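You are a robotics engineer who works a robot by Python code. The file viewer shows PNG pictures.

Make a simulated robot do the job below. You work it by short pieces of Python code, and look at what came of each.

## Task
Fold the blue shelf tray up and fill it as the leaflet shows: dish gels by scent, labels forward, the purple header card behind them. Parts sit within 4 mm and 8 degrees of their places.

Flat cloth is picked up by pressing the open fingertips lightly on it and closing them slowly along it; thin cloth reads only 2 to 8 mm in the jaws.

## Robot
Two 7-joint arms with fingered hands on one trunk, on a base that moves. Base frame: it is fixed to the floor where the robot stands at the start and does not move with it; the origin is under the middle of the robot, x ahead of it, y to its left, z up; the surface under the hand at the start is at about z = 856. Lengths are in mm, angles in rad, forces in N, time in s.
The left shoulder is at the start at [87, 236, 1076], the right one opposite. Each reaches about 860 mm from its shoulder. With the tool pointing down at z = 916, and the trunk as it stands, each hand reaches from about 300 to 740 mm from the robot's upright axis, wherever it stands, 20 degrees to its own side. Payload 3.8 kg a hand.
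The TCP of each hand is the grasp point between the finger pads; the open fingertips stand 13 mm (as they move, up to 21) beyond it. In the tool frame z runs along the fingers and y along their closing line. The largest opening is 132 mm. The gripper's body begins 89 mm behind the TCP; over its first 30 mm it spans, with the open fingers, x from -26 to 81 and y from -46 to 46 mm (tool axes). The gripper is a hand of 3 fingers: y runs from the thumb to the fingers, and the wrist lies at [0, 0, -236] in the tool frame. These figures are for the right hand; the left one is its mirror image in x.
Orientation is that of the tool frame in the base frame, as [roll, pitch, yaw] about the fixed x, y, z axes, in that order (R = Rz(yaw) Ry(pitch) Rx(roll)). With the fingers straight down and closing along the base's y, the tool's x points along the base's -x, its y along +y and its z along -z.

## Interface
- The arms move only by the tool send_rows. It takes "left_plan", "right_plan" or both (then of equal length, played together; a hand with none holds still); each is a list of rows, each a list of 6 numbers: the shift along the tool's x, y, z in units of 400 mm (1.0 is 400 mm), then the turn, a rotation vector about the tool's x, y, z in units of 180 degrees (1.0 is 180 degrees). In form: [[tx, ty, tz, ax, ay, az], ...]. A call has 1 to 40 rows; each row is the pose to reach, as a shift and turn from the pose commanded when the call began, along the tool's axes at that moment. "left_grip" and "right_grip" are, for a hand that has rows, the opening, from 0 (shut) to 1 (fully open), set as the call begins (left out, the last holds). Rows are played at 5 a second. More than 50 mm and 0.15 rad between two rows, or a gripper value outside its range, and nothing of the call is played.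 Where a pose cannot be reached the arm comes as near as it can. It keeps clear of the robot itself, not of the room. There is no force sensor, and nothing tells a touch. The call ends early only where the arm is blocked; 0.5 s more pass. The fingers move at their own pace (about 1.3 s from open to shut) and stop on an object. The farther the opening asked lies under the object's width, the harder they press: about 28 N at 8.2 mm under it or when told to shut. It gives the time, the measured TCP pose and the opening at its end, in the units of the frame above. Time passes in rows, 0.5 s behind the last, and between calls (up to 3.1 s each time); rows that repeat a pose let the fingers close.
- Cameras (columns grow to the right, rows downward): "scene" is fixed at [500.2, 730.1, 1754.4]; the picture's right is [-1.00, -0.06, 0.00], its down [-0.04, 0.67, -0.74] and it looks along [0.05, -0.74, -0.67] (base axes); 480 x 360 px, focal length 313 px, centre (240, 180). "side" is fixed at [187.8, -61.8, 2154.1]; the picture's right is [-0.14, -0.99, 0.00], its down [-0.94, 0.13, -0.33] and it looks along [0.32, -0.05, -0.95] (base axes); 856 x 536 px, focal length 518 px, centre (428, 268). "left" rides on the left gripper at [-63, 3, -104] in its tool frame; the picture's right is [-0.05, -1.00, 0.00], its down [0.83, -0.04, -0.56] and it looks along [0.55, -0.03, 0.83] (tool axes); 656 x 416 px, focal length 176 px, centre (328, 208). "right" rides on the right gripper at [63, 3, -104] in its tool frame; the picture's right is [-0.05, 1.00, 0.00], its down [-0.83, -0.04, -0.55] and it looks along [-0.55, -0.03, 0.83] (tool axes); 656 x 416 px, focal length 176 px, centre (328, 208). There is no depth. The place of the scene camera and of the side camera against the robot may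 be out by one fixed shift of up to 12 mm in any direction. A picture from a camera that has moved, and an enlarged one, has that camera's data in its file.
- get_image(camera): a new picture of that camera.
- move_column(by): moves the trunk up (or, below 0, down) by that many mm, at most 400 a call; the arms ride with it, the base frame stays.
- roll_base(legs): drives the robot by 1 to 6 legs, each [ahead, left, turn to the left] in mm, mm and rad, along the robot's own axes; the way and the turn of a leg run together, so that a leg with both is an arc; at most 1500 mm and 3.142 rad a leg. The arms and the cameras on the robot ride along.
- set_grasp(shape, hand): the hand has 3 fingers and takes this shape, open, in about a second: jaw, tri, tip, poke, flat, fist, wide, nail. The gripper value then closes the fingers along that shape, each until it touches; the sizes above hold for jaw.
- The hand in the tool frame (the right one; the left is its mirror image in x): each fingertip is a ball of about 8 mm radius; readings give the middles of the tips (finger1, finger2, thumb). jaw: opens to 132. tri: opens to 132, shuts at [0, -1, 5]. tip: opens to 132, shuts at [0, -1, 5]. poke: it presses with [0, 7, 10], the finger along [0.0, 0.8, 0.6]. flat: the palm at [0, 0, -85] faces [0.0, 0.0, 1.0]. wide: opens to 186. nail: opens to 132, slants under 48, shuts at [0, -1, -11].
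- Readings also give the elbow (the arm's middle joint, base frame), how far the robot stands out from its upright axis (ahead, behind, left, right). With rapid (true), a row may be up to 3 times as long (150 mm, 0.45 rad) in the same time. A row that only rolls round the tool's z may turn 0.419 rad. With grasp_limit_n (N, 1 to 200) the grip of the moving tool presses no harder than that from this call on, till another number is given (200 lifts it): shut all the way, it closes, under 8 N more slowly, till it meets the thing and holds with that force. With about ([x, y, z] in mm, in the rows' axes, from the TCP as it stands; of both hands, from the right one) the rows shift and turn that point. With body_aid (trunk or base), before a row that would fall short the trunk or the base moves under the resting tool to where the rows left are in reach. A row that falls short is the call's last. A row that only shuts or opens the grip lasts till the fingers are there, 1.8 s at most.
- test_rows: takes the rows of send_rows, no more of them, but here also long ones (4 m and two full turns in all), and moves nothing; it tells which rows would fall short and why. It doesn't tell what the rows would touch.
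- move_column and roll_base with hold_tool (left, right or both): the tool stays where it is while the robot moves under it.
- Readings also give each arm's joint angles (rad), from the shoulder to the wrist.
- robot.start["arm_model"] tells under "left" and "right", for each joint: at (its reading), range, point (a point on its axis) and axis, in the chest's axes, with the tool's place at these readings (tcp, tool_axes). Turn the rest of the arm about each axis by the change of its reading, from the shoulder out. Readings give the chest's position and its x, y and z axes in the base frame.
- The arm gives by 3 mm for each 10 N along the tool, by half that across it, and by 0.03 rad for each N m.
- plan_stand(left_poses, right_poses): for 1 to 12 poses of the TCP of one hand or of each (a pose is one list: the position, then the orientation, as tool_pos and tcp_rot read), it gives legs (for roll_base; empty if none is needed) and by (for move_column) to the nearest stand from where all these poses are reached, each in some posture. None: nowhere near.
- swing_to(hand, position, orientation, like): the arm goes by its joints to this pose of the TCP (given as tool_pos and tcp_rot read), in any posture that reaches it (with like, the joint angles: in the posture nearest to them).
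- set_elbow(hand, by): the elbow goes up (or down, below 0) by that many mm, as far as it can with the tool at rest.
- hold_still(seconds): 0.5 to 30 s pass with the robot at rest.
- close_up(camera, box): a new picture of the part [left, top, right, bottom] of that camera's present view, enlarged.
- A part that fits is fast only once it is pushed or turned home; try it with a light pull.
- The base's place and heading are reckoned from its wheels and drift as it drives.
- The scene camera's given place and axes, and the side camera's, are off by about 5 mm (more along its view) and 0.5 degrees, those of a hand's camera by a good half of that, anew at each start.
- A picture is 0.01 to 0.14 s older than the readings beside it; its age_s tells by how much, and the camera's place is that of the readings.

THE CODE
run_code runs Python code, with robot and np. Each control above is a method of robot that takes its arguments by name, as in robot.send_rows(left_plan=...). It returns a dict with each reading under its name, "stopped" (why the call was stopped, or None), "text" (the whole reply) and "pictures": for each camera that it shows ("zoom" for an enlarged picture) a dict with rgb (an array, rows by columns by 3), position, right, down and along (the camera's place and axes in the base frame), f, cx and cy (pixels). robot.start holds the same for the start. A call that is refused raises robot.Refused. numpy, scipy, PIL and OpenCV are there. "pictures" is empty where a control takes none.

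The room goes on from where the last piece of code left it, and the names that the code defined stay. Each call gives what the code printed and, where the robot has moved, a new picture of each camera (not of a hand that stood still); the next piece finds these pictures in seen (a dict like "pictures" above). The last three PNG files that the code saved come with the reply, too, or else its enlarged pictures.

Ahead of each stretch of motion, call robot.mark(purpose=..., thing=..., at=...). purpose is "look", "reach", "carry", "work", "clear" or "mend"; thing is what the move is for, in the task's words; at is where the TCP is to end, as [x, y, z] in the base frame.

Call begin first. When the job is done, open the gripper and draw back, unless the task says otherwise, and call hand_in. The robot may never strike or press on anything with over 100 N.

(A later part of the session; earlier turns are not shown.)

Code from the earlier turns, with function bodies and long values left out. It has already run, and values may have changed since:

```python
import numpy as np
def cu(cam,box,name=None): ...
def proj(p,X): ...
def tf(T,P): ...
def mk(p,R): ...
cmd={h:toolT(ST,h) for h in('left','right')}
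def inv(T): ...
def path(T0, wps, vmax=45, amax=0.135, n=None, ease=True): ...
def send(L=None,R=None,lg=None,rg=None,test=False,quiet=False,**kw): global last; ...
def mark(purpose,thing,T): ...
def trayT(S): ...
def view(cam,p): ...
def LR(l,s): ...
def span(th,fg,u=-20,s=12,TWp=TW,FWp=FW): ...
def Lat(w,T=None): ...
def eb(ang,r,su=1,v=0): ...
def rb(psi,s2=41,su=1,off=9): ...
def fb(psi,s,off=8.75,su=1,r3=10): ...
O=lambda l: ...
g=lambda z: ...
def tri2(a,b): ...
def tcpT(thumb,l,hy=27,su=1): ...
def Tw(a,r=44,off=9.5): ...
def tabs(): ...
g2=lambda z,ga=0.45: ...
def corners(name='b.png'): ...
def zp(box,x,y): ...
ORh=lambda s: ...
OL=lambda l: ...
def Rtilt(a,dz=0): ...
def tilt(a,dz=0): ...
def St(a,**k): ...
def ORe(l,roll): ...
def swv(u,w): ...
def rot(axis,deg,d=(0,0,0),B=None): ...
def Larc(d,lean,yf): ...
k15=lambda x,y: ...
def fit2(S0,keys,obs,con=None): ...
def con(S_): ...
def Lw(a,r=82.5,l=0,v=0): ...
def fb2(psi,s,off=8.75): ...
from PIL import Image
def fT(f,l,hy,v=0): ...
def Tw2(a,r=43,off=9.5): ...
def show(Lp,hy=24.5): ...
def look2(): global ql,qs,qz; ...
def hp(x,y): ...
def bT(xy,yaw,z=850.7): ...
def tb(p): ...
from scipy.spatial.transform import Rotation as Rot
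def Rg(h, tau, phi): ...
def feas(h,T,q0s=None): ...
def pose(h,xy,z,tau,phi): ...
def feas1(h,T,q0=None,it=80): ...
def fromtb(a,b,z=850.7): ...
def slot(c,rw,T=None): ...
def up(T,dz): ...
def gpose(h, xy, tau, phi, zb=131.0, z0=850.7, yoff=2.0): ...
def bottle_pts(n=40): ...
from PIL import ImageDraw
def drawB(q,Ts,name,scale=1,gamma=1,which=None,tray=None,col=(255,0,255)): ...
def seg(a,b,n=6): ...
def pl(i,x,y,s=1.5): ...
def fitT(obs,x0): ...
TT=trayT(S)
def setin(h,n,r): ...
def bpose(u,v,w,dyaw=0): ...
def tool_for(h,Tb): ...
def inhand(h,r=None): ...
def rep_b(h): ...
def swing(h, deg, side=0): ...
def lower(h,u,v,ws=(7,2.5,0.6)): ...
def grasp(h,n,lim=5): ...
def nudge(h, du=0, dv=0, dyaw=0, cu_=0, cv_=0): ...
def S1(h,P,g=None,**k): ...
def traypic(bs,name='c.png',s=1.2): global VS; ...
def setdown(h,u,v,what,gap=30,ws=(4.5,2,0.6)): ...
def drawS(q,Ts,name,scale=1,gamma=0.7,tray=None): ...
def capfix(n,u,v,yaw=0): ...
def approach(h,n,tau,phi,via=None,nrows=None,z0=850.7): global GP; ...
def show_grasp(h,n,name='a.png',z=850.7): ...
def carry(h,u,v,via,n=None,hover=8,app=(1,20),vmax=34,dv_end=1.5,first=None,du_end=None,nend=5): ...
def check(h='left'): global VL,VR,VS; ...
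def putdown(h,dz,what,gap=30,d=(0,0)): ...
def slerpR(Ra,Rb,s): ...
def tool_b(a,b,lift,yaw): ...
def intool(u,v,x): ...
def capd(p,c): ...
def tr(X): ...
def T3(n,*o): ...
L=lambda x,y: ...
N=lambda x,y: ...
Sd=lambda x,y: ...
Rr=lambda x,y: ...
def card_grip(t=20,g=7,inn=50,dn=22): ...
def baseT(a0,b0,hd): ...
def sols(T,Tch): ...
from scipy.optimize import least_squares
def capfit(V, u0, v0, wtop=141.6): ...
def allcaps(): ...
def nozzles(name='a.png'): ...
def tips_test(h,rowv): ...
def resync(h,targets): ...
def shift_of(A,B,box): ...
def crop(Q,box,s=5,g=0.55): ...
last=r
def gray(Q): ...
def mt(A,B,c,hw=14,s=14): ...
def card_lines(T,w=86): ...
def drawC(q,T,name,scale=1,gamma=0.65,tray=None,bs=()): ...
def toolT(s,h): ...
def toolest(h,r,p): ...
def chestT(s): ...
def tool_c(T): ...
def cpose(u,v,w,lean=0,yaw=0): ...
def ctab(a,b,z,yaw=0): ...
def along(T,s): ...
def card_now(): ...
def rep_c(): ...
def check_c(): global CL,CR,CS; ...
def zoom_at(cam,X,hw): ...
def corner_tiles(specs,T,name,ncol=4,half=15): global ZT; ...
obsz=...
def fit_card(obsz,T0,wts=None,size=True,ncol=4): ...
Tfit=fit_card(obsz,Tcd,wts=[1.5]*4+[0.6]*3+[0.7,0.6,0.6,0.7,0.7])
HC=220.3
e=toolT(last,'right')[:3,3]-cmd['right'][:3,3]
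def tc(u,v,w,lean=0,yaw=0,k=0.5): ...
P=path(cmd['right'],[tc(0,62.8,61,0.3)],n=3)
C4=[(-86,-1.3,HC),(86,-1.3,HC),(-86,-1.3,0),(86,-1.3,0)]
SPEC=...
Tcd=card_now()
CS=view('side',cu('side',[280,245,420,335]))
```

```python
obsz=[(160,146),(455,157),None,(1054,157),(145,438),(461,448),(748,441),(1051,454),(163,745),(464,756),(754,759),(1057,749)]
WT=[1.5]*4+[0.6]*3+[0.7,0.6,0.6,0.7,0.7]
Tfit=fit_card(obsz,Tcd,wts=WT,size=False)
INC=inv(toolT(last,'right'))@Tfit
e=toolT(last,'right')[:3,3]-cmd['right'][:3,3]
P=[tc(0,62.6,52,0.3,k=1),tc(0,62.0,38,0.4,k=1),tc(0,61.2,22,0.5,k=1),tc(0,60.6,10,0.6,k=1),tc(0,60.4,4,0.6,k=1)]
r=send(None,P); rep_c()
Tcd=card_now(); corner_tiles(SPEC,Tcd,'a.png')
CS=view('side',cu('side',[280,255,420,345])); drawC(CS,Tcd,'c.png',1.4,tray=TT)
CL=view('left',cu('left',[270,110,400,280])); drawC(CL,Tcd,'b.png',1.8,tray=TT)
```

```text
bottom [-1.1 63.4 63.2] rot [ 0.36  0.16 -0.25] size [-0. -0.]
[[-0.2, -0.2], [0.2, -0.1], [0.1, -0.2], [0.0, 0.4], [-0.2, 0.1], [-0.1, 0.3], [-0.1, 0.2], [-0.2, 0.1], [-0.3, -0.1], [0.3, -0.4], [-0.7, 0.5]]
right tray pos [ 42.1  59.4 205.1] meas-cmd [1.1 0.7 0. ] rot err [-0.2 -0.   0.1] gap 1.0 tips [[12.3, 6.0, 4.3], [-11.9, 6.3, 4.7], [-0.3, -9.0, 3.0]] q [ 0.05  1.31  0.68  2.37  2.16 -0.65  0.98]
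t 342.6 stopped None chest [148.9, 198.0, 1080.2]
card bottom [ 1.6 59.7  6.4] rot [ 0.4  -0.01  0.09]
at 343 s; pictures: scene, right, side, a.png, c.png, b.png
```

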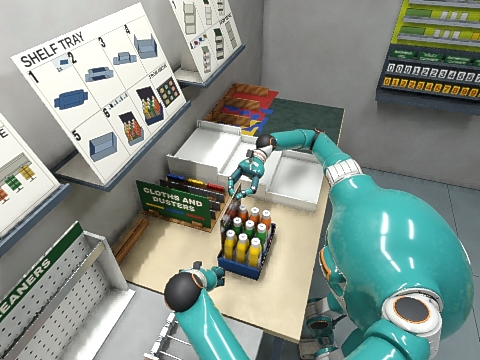

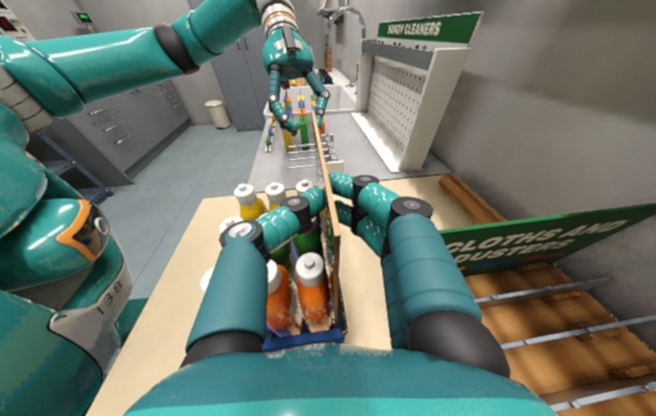

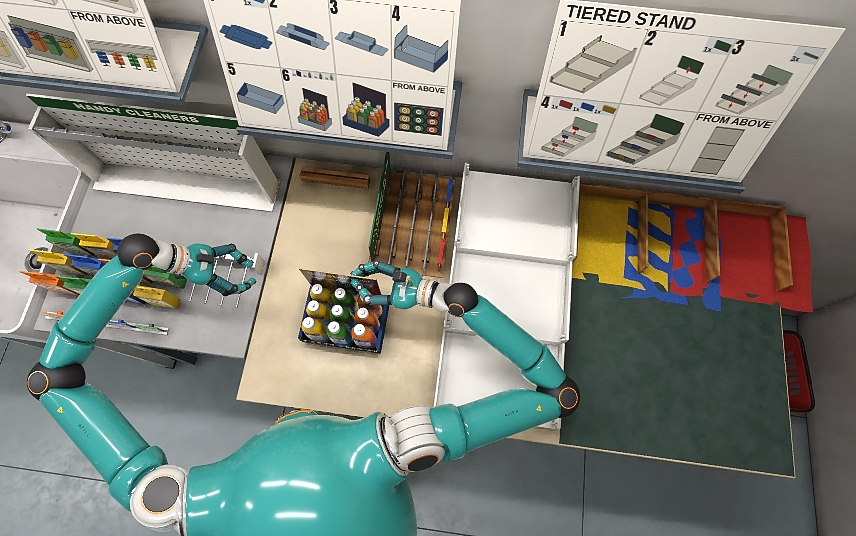

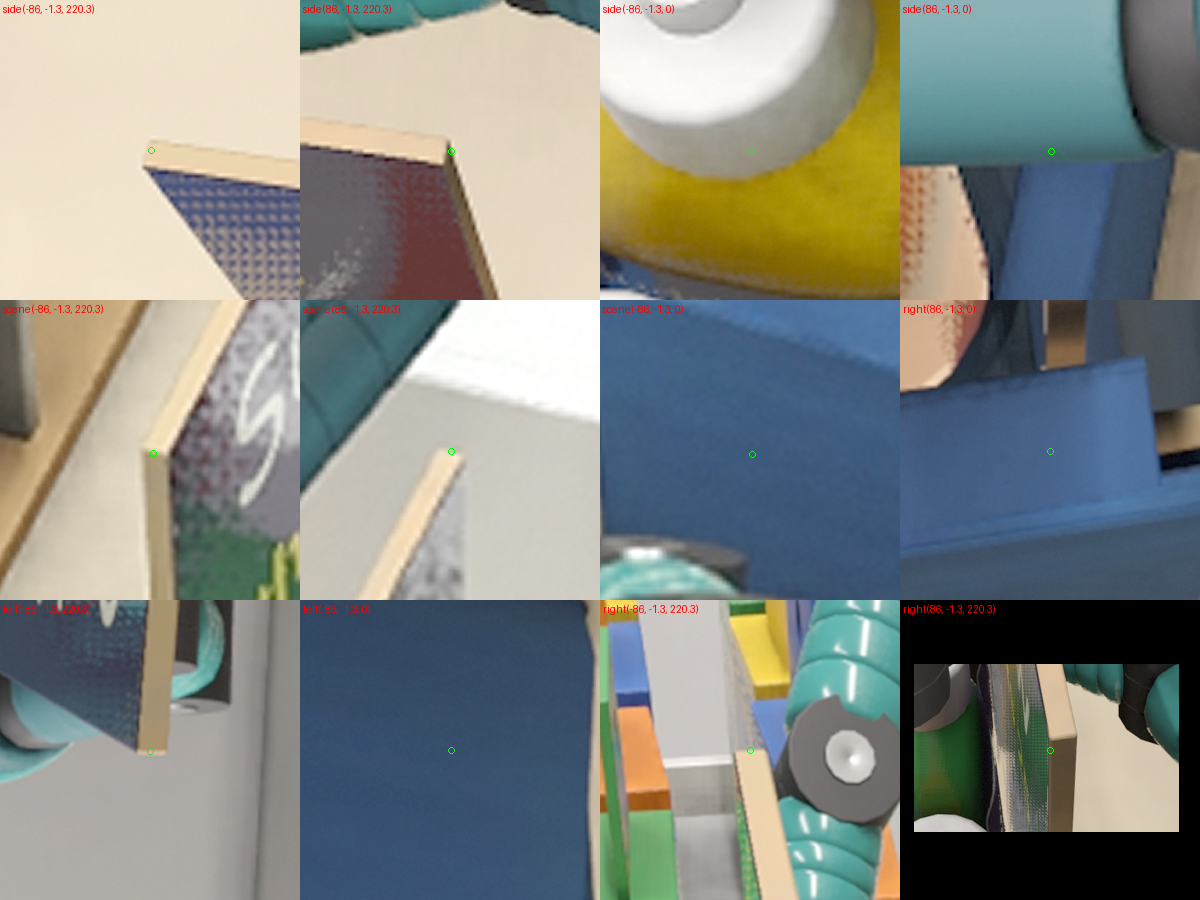

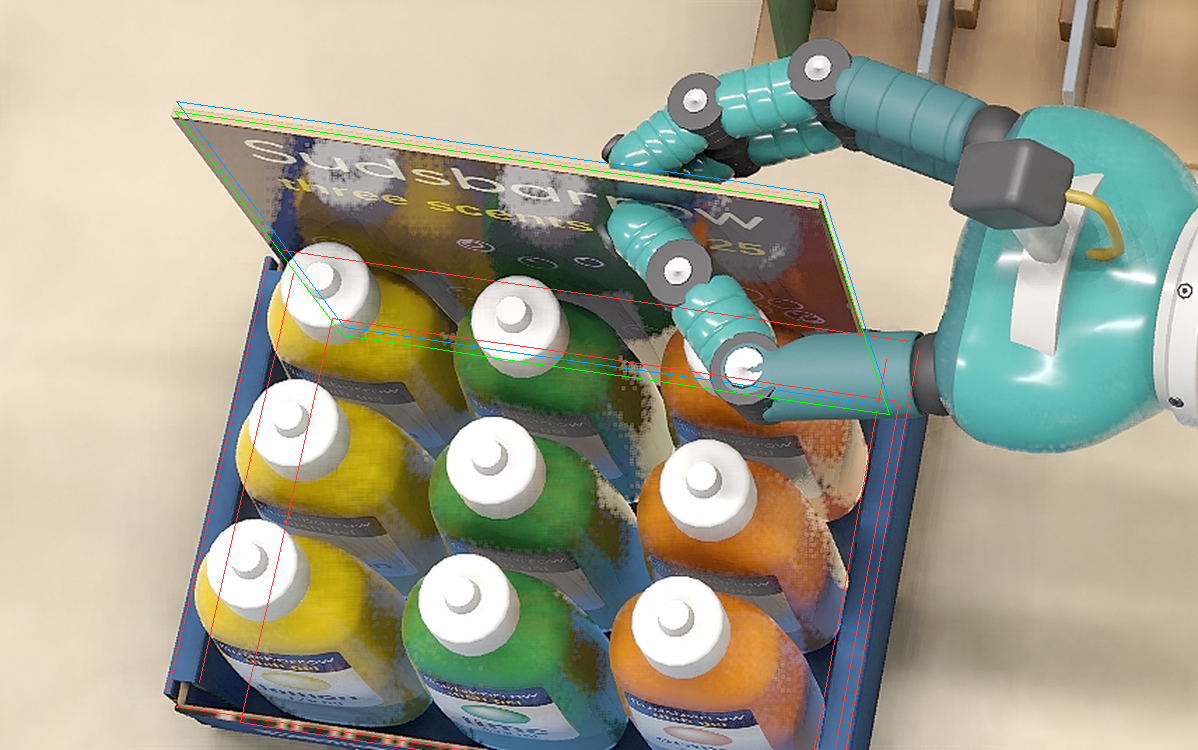

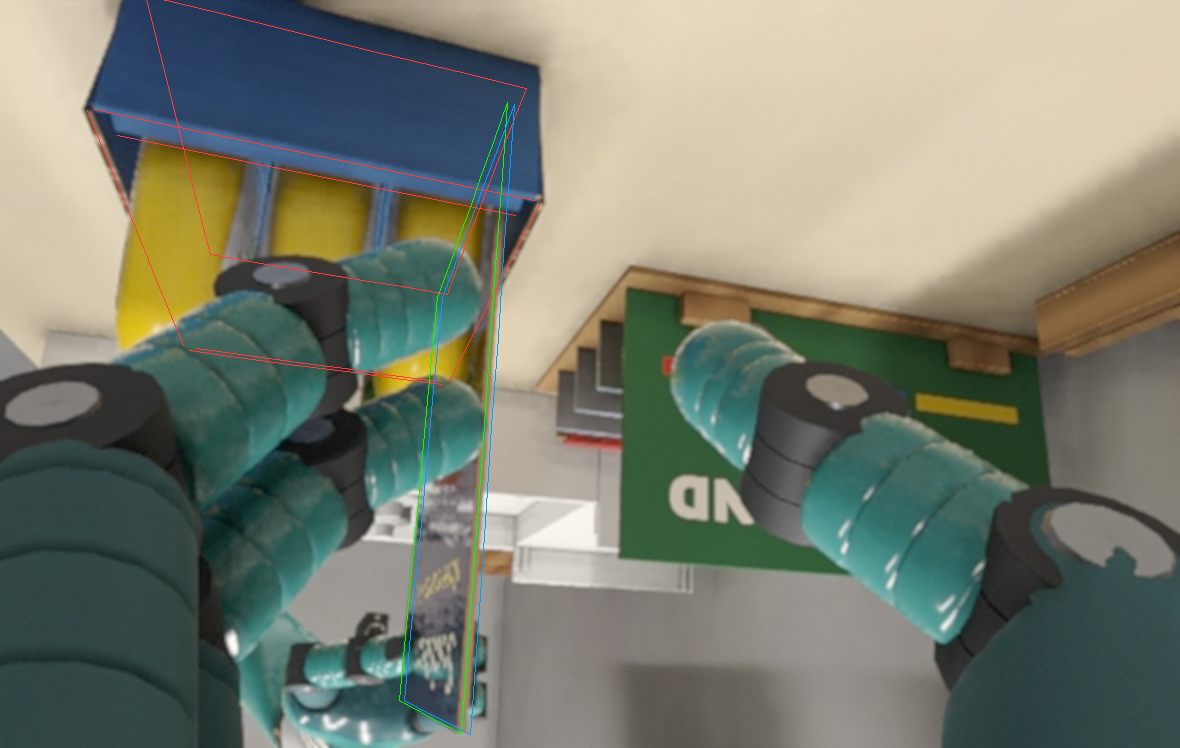

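```python
T=cmd['right'].copy(); T[:3,3]+=TT[:3,1]*2.0+TT[:3,0]*(-0.9); T=up(T,-1.3)
r=send(None,[T]); rep_c()
SPEC2=[('side',C4[0]),('side',C4[1]),('scene',C4[0]),('scene',C4[1]),('left',C4[0]),('left',(-86,-1.3,58)),('right',(86,-1.3,35)),('scene',(-86,-1.3,58))]
Tcd=card_now(); corner_tiles(SPEC2,Tcd,'a.png')
CR=view('right',cu('right',[278,240,378,360])); drawC(CR,Tcd,'b.png',1.8,tray=TT)
```

```text
right tray pos [ 39.7  59.5 204.5] meas-cmd [-0.5 -1.2  0.7] rot err [-0.2 -0.1  0.2] gap 1.0 tips [[12.3, 6.0, 4.3], [-11.9, 6.3, 4.7], [-0.3, -9.0, 3.0]] q [ 0.06  1.32  0.66  2.36  2.16 -0.65  0.98]
t 343.2 stopped None chest [149.0, 198.1, 1080.2]
card bottom [-0.4 59.7  5.7] rot [ 0.38 -0.13  0.21]
at 343 s; pictures: scene, side, a.png, b.png
```

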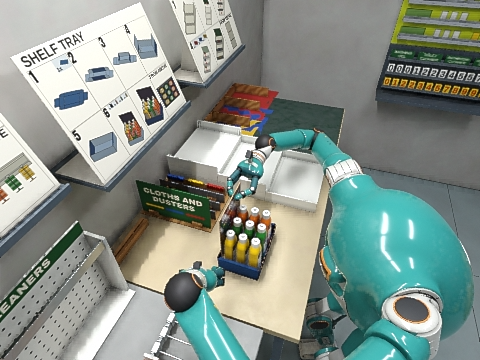

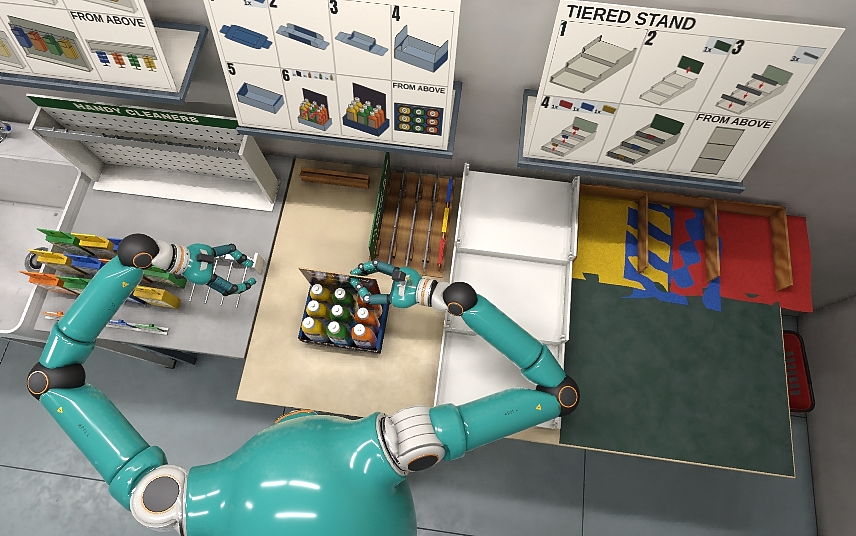

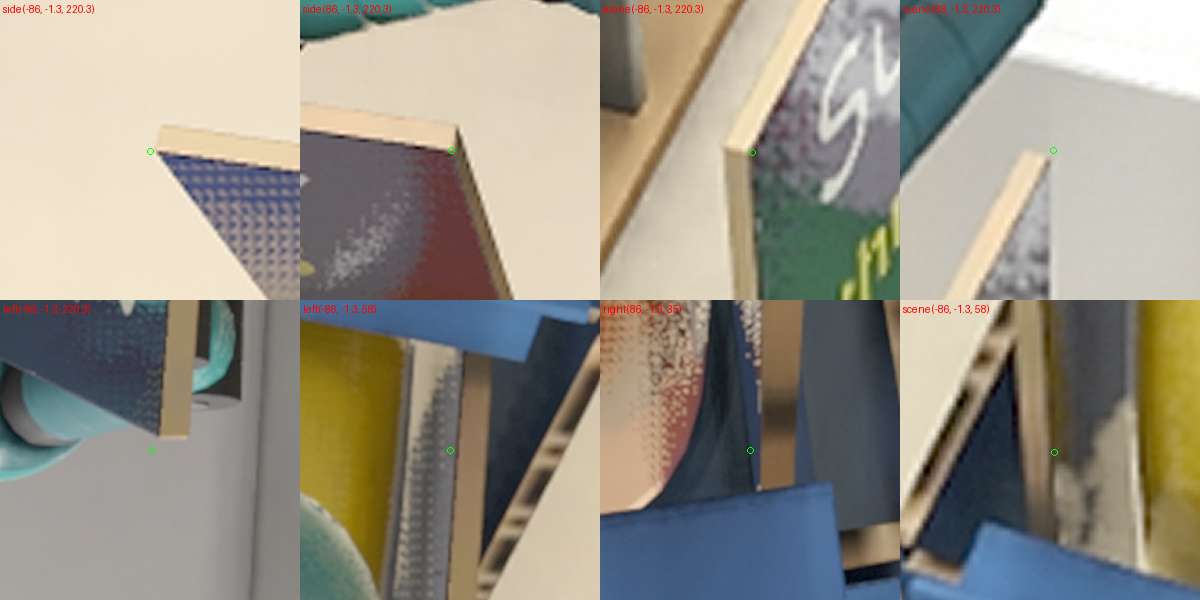

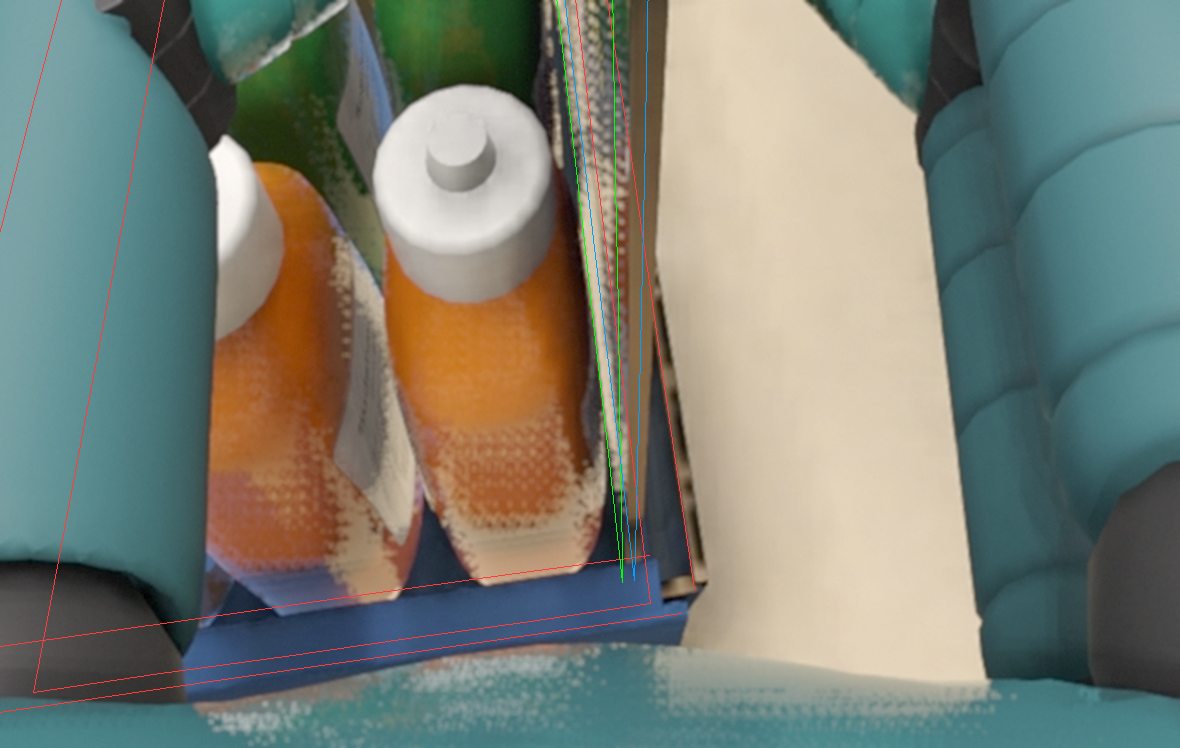

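```python
T=cmd['right'].copy(); T[:3,3]+=TT[:3,1]*0.6; T1=up(T,-3.6)
piv=tf(TT,np.array([0,60.4,2.6])); Rm=Rot.from_rotvec(TT[:3,0]*np.radians(0.45)).as_matrix(); T2=mk(piv-Rm@piv,Rm)@T1
r=send(None,[up(T,-2),T1,T1,T2]); rep_c()
Tcd=card_now(); corner_tiles(SPEC2,Tcd,'a.png')
CR=view('right',cu('right',[278,240,378,360])); drawC(CR,Tcd,'b.png',1.8,tray=TT)
```

```text
right tray pos [ 38.5  60.3 201. ] meas-cmd [-1.6  0.5  0.8] rot err [ 0.  -0.1  0.1] gap 0.6 tips [[12.2, 7.2, 4.7], [-11.9, 6.3, 4.7], [-0.3, -9.0, 3.0]] q [ 0.06  1.32  0.66  2.36  2.15 -0.64  0.97]
t 344.5 stopped None chest [148.8, 198.0, 1080.2]
card bottom [-1.8 63.   2.3] rot [ 1.09 -0.06  0.05]
at 344 s; pictures: scene, right, side, a.png, b.png
```

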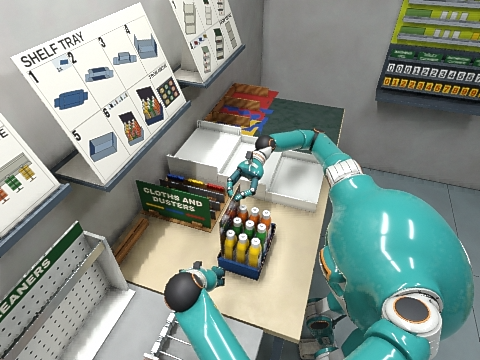

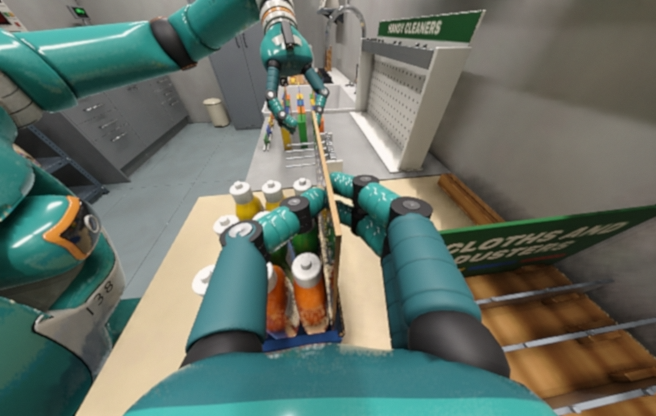

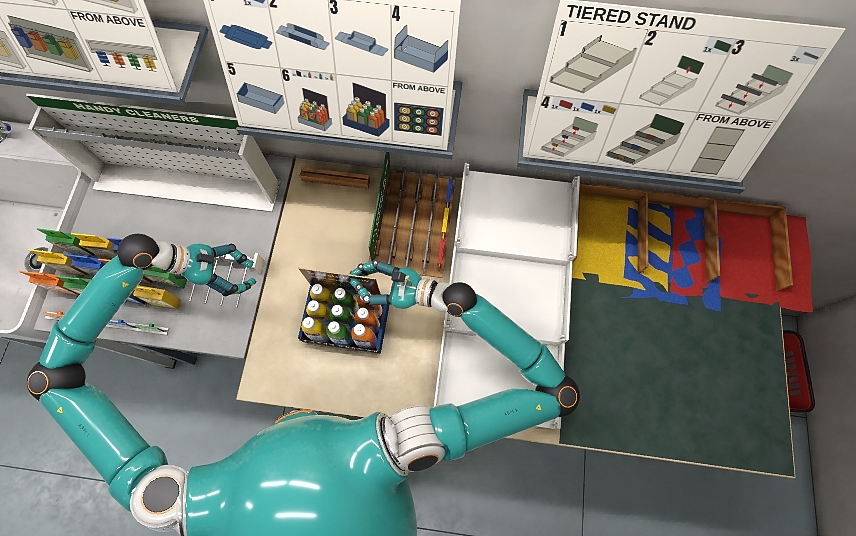

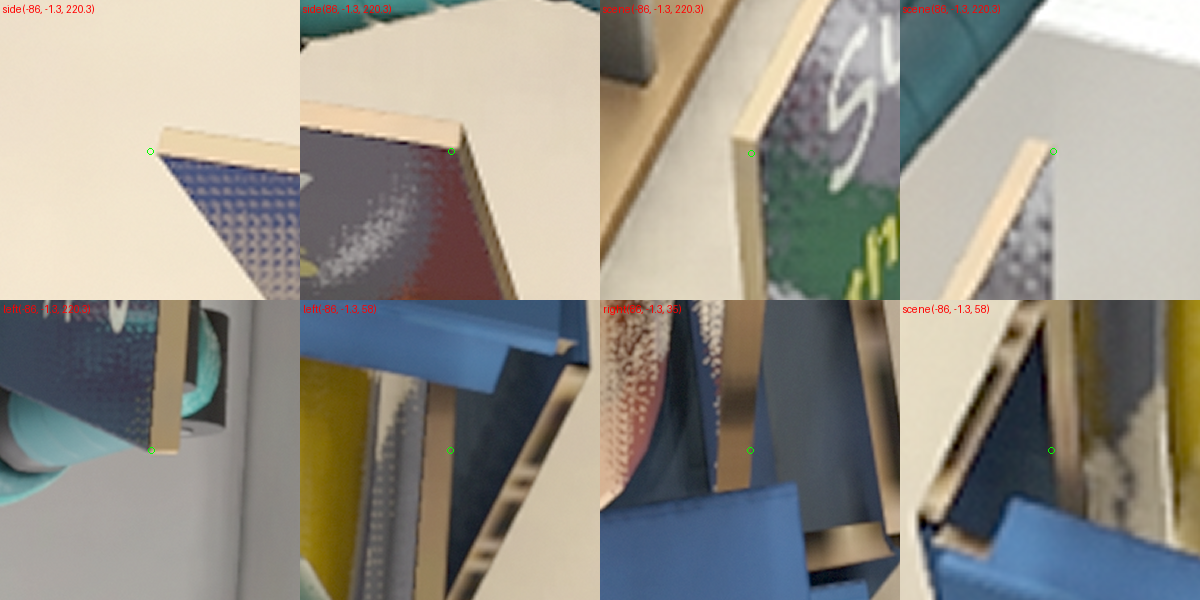

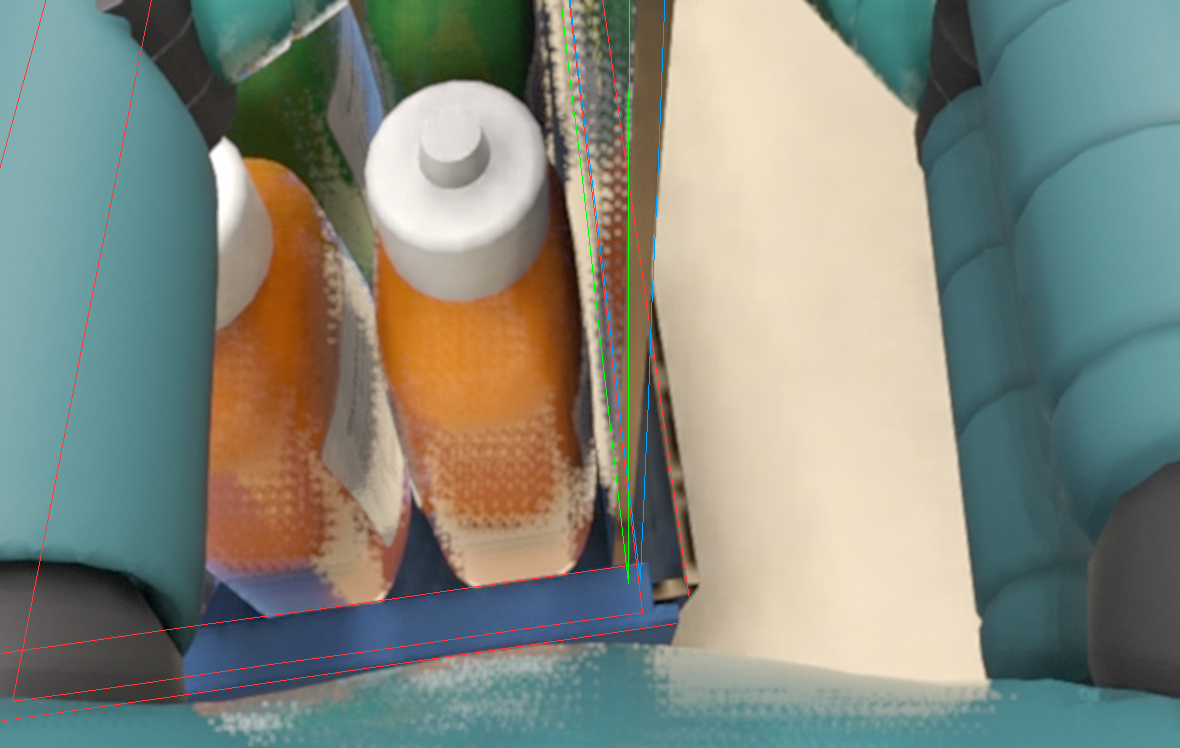

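```python
T=cmd['right'].copy(); piv=T[:3,3].copy(); Rm=Rot.from_rotvec(TT[:3,0]*np.radians(-0.15)).as_matrix(); T=mk(piv-Rm@piv,Rm)@T
T[:3,3]+=TT[:3,0]*0.8; T=up(T,2.4)
r=send(None,[T]); rep_c()
Tcd=cpose(0,60.8,1.5,0.8); corner_tiles(SPEC2,Tcd,'a.png')
```

```text
right tray pos [ 40.4  59.8 203.1] meas-cmd [-0.5  0.1  0.5] rot err [ 0.1 -0.2  0. ] gap 0.6 tips [[12.2, 7.2, 4.7], [-11.9, 6.3, 4.7], [-0.3, -9.0, 3.0]] q [ 0.06  1.32  0.67  2.36  2.15 -0.65  0.97]
t 345.0 stopped None chest [148.9, 198.0, 1080.2]
card bottom [ 0.5 62.4  4.3] rot [ 1.04 -0.19  0.04]
at 345 s; pictures: scene, side, a.png
```

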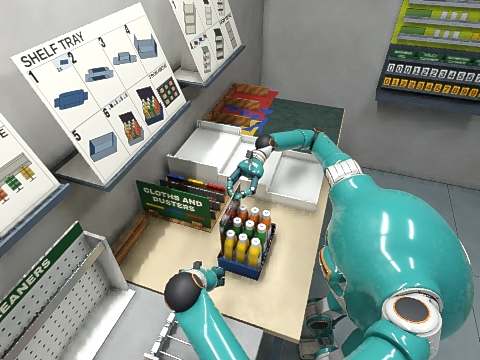

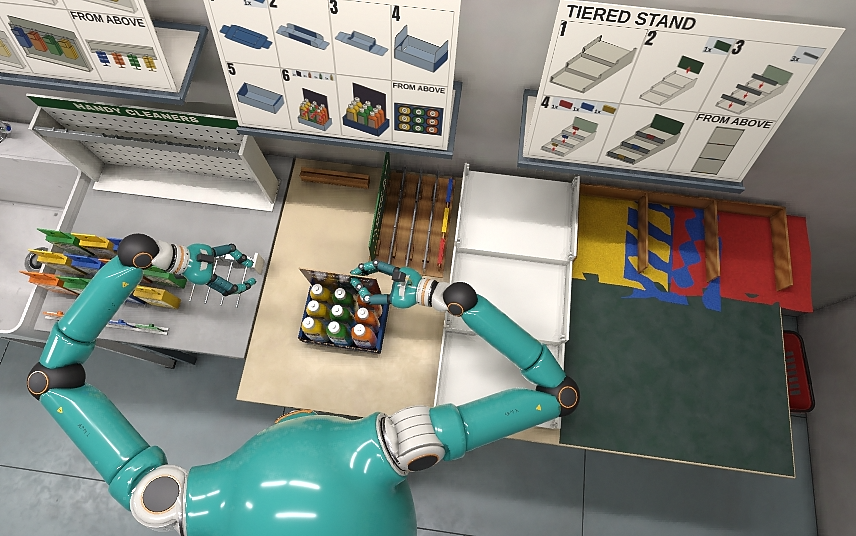

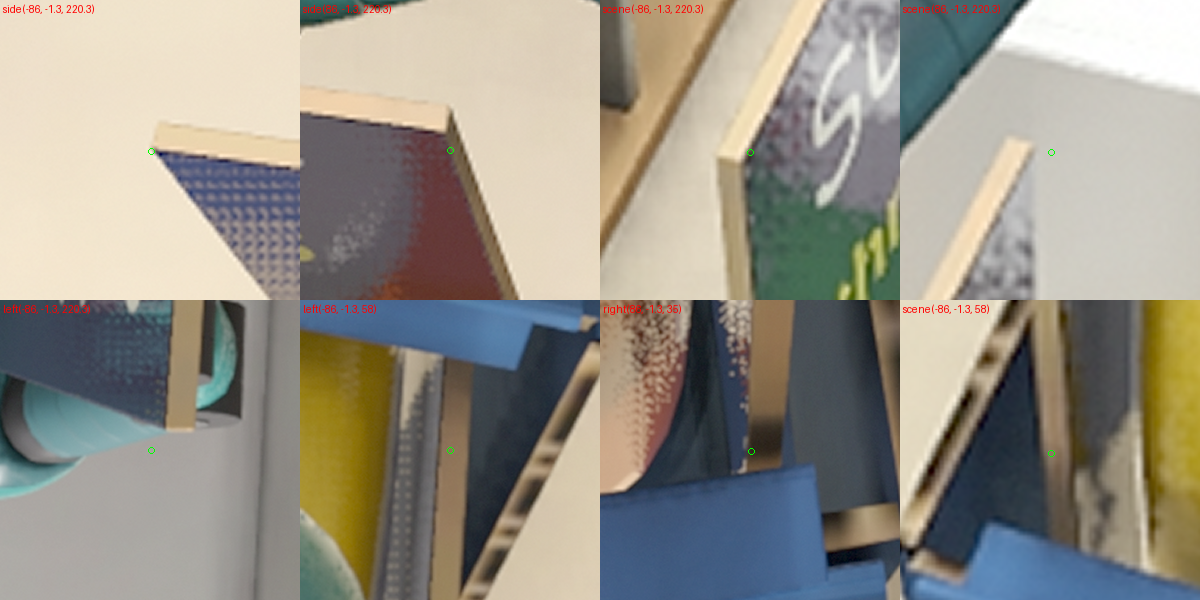

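```python
def fit2(obsz,T0,wts,bias=None):
    O_=[]
    for i,o in enumerate(obsz):
        if o is None: continue
        V,org,k,pt=ZT[i]; o=np.array(o,float)-(0 if bias is None else np.array(bias[i])); px=org+(o-np.array([300*(i%4),300*(i//4)]))/k; O_.append((V,px,pt,wts[i]))
    def Tof(x): return T0@mk(x[:3],Rot.from_rotvec(x[3:6]/100).as_matrix())
    def res(x):
        T=Tof(x); r_=[]
        for V,px,pt,w in O_:
            X=tf(T,np.array([np.sign(pt[0])*85.9,pt[1],pt[2]])); sc=V['f']/((X-np.array(V['position']))@np.array(V['along'])); a=proj(V,X)
            if 0<pt[2]<200:
                t=proj(V,X+T[:3,2]*5)-a; t/=np.linalg.norm(t); r_+=[w*float((a-px)@np.array([t[1],-t[0]]))/sc,0]
            else: r_+=list(w*(a-px)/sc)
        return np.array(r_)
    f=least_squares(res,np.zeros(6)); T=Tof(f.x); D=inv(TT)@T
    print('bottom',D[:3,3].round(1),'rot',np.degrees(Rot.from_matrix(D[:3,:3]).as_rotvec()).round(2)); print(f.fun.reshape(-1,2).round(1).tolist())
    print([tf(D,np.array(p,float)).round(1).tolist() for p in [(-86,0,0),(86,0,0),(-86,0,HC),(86,0,HC)]])
    return T
W2=[1.5,1.5,0.7,0.7,0.5,0.7,0.7,0.7]; BIAS=[(0,0),(0,0),(0,-5),(2,0),(5,-5),(6,0),(8,0),(0,0)]
Tfit=fit2([(154,149),(446,131),(741,161),(1033,146),(166,432),(440,451),(747,451),(1068,453)],Tcd,W2,BIAS)
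INC=inv(cmd['right'])@Tfit     # relative to the commanded pose
P=[up(cmd['right'],3),tool_c(cpose(0,61.0,4.5,0.85))]
print(tf(inv(TT),cmd['right'][:3,3]).round(1),[tf(inv(TT),p[:3,3]).round(1) for p in P])
r=send(None,P)
Tcd=cpose(0,61.0,4.5,0.85); corner_tiles(SPEC2,Tcd,'a.png')
```

```text
bottom [ 2.3 59.   3.6] rot [ 0.   -0.74  0.29]
[[-0.2, -0.2], [0.1, 0.1], [0.1, -0.1], [0.1, 0.1], [0.1, -0.2], [-0.1, 0.0], [-0.3, 0.0], [-0.3, 0.0]]
[[-83.7, 58.6, 2.5], [88.3, 59.5, 4.7], [-86.6, 58.6, 222.8], [85.4, 59.4, 225.0]]
[ 40.9  59.8 202.6] [array([ 40.9,  59.8, 205.6]), array([ 41.2,  58.6, 205.5])]
right tray pos [ 41.3  57.9 205.7] meas-cmd [ 0.1 -0.7  0.2] rot err [ 0.1 -0.  -0.2] gap 0.5 tips [[12.2, 7.2, 4.7], [-11.9, 6.3, 4.7], [-0.3, -9.0, 3.0]] q [ 0.05  1.31  0.68  2.38  2.14 -0.64  0.97]
t 345.8 stopped None chest [148.8, 198.0, 1080.2]
at 346 s; pictures: scene, right, side, a.png
```

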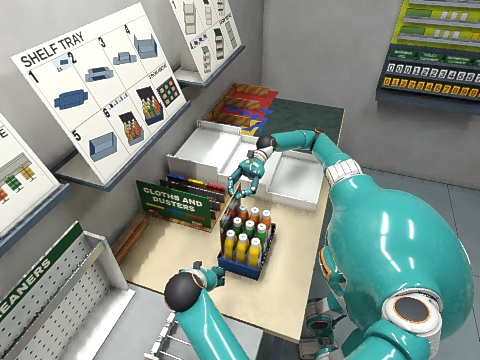

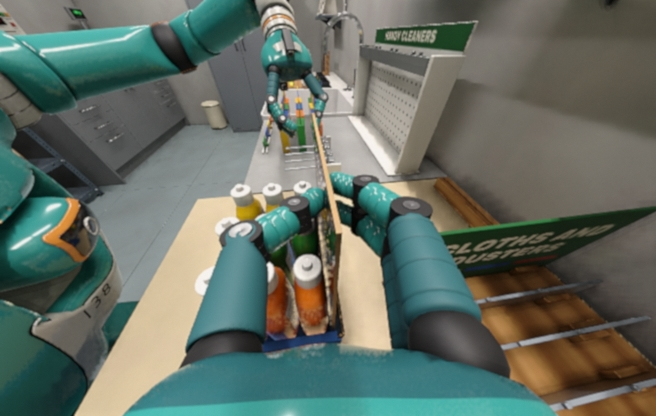

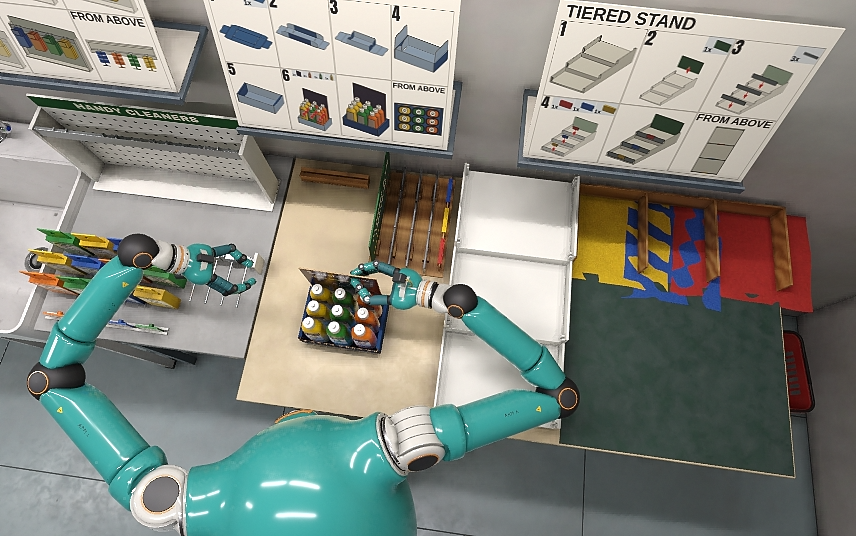

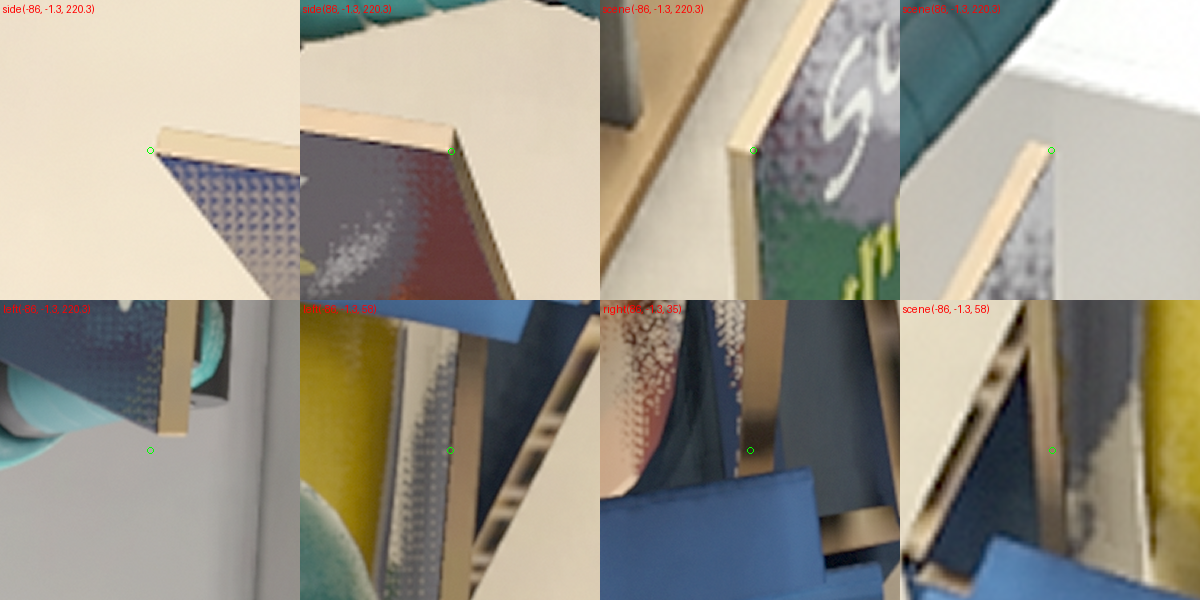

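```python
Tfit=fit2([(156,153),(451,153),(750,151),(1053,148),(158,436),(451,451),(740,451),(1060,451)],Tcd,W2,BIAS)
INC=inv(cmd['right'])@Tfit
P=[tool_c(cpose(0,61.1,4.0,0.9)),tool_c(cpose(0,61.1,1.5,0.9)),tool_c(cpose(0,61.1,-0.5,0.9))]
print(tf(inv(TT),cmd['right'][:3,3]).round(1),[tf(inv(TT),p[:3,3]).round(1) for p in P])
r=send(None,P)
Tcd=cpose(0,61.0,0,0.9); corner_tiles(SPEC2,Tcd,'a.png')
```

```text
bottom [ 1.3 59.8  6.6] rot [ 0.54 -0.3  -0.17]
[[-0.1, -0.2], [-0.0, 0.0], [0.1, -0.1], [0.2, 0.2], [0.1, -0.1], [-0.2, 0.0], [-0.3, 0.0], [-0.2, 0.0]]
[[-84.7, 60.1, 6.1], [87.3, 59.6, 7.0], [-85.9, 58.0, 226.4], [86.1, 57.5, 227.3]]
[ 41.2  58.6 205.5] [array([ 41. ,  58.7, 205.3]), array([ 41. ,  58.7, 202.8]), array([ 41. ,  58.7, 200.8])]
right tray pos [ 41.   58.1 201.9] meas-cmd [ 0.1 -0.6  1.1] rot err [ 0.3 -0.2  0.1] gap 0.5 tips [[12.2, 7.2, 4.7], [-11.9, 6.3, 4.7], [-0.3, -9.0, 3.0]] q [ 0.06  1.29  0.65  2.37  2.14 -0.64  0.94]
t 346.6 stopped None chest [148.8, 198.0, 1080.2]
at 347 s; pictures: scene, right, side, a.png
```

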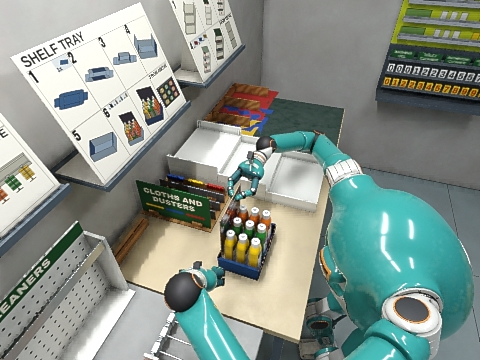

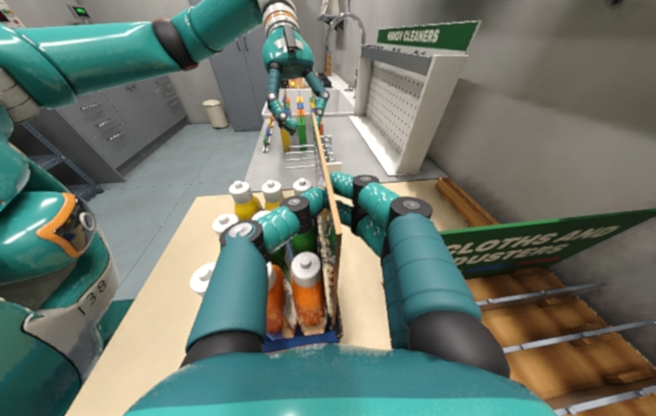

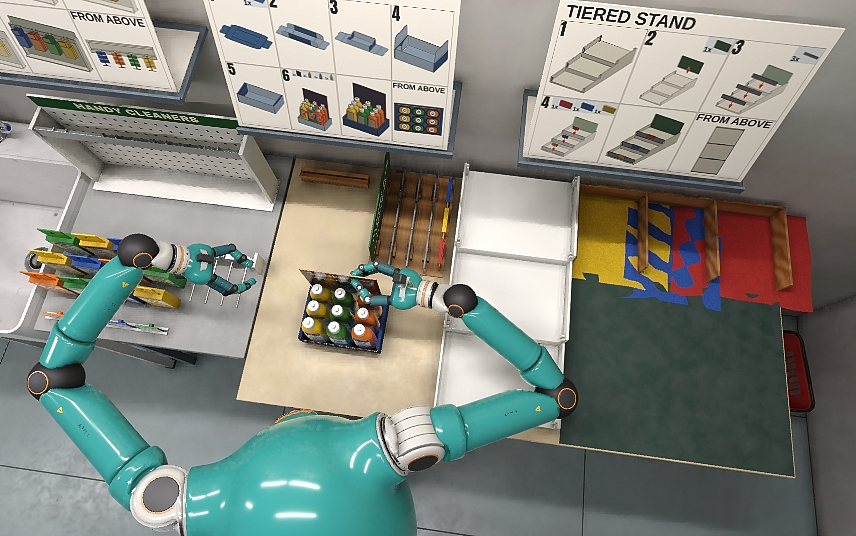

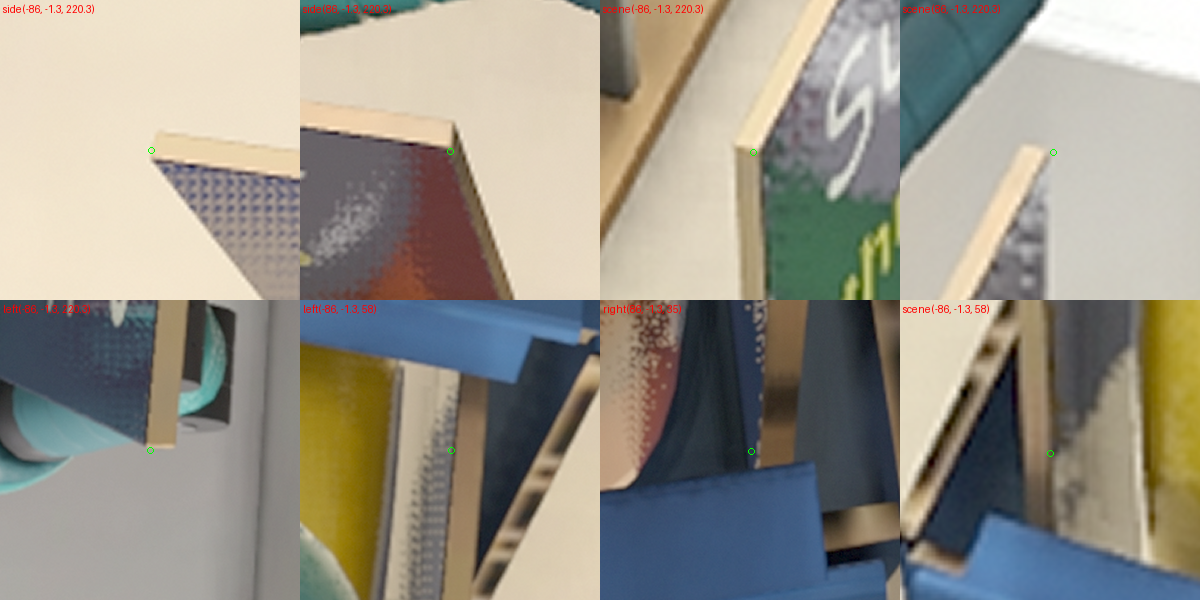

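```python
Tfit=fit2([(152,158),(450,149),(760,150),(1049,150),(147,445),(452,451),(760,451),(1050,453)],Tcd,W2,BIAS)
T=cmd['right']; OUT=T.copy(); OUT[:3,3]+=TT[:3,0]*150+np.array([0,0,45.])
mark('clear','purple header card',OUT)
r=send(None,[T],rg=30/186)
Tcd=cpose(0,61.0,0,1.4); corner_tiles(SPEC2,Tcd,'a.png')
```

```text
bottom [-0.2 61.1  2.5] rot [0.96 0.06 0.32]
[[-0.1, -0.1], [0.0, -0.0], [0.0, -0.1], [0.2, 0.2], [0.0, -0.0], [0.0, 0.0], [-0.3, 0.0], [-0.4, 0.0]]
[[-86.2, 60.6, 2.5], [85.8, 61.5, 2.4], [-86.0, 56.9, 222.8], [86.0, 57.8, 222.6]]
right tray pos [ 41.   58.2 201.8] meas-cmd [ 0.  -0.5  1. ] rot err [ 0.2 -0.3  0.1] gap 30.9 tips [[12.1, 23.0, 4.8], [-11.6, 22.9, 5.8], [0.3, -24.1, 3.5]] q [ 0.06  1.29  0.65  2.37  2.14 -0.64  0.94]
t 348.0 stopped None chest [148.9, 198.0, 1080.2]
at 348 s; pictures: scene, right, side, a.png
```

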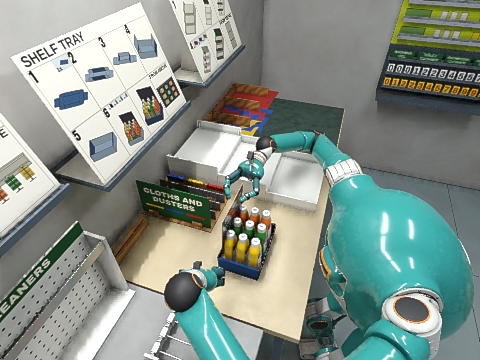

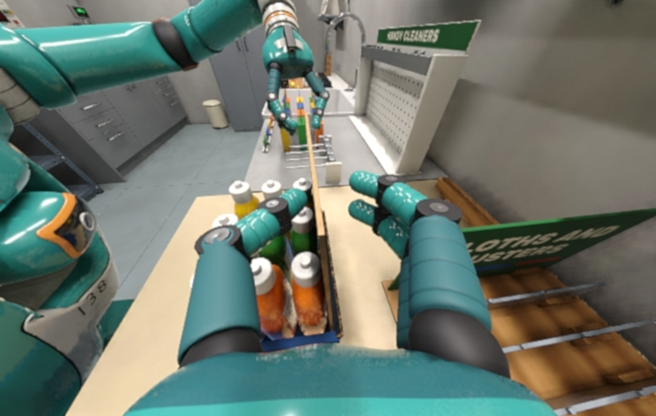

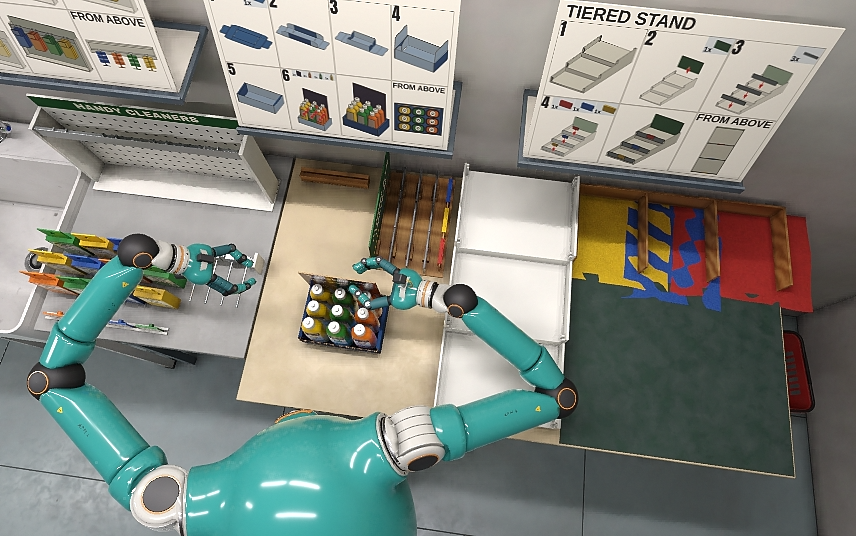

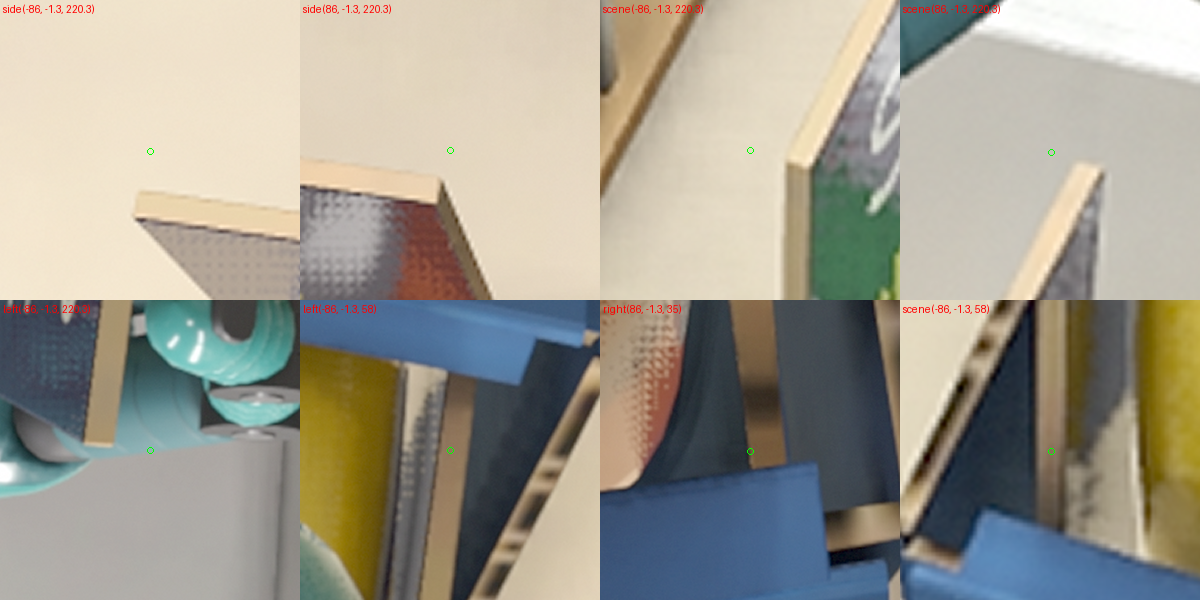

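```python
Tfit=fit2([(134,216),(437,204),(808,166),(1104,170),(84,442),(437,451),(750,451),(1065,453)],Tcd,W2,BIAS)
print('centre',tf(inv(TT),tf(Tfit,np.array([0,0,HC/2]))).round(1))
for P in bottle_pts()[:10]:
    P=np.array(P); print(P[:,2].mean().round(1),P[:,0].max().round(1),P[:,1].max().round(1))
CR=view('right',cu('right',[268,230,368,360])); drawC(CR,Tfit,'b.png',1.8,tray=TT)
CN=view('scene',cu('scene',[205,205,265,280])); drawC(CN,Tfit,'c.png',2.2,tray=TT)
nozzles()
```

```text
bottom [-0.5 61.1  2.5] rot [3.   0.05 0.3 ]
[[-0.0, -0.2], [-0.0, 0.1], [0.2, 0.0], [0.1, 0.1], [0.1, -0.0], [-0.0, 0.0], [-0.2, 0.0], [-0.3, 0.0]]
[[-86.5, 60.7, 2.6], [85.5, 61.6, 2.4], [-86.3, 49.2, 222.6], [85.7, 50.1, 222.4]]
centre [ -0.4  55.4 112.5]
0.0 24.5 16.0
6.0 26.3 17.8
35.0 26.5 18.0
80.0 24.6 16.8
105.0 23.0 15.8
114.0 18.0 14.0
121.0 12.0 12.0
122.0 12.3 12.3
141.0 12.3 12.3
148.0 4.0 4.0
at 348 s; pictures: b.png, c.png, a.png
```

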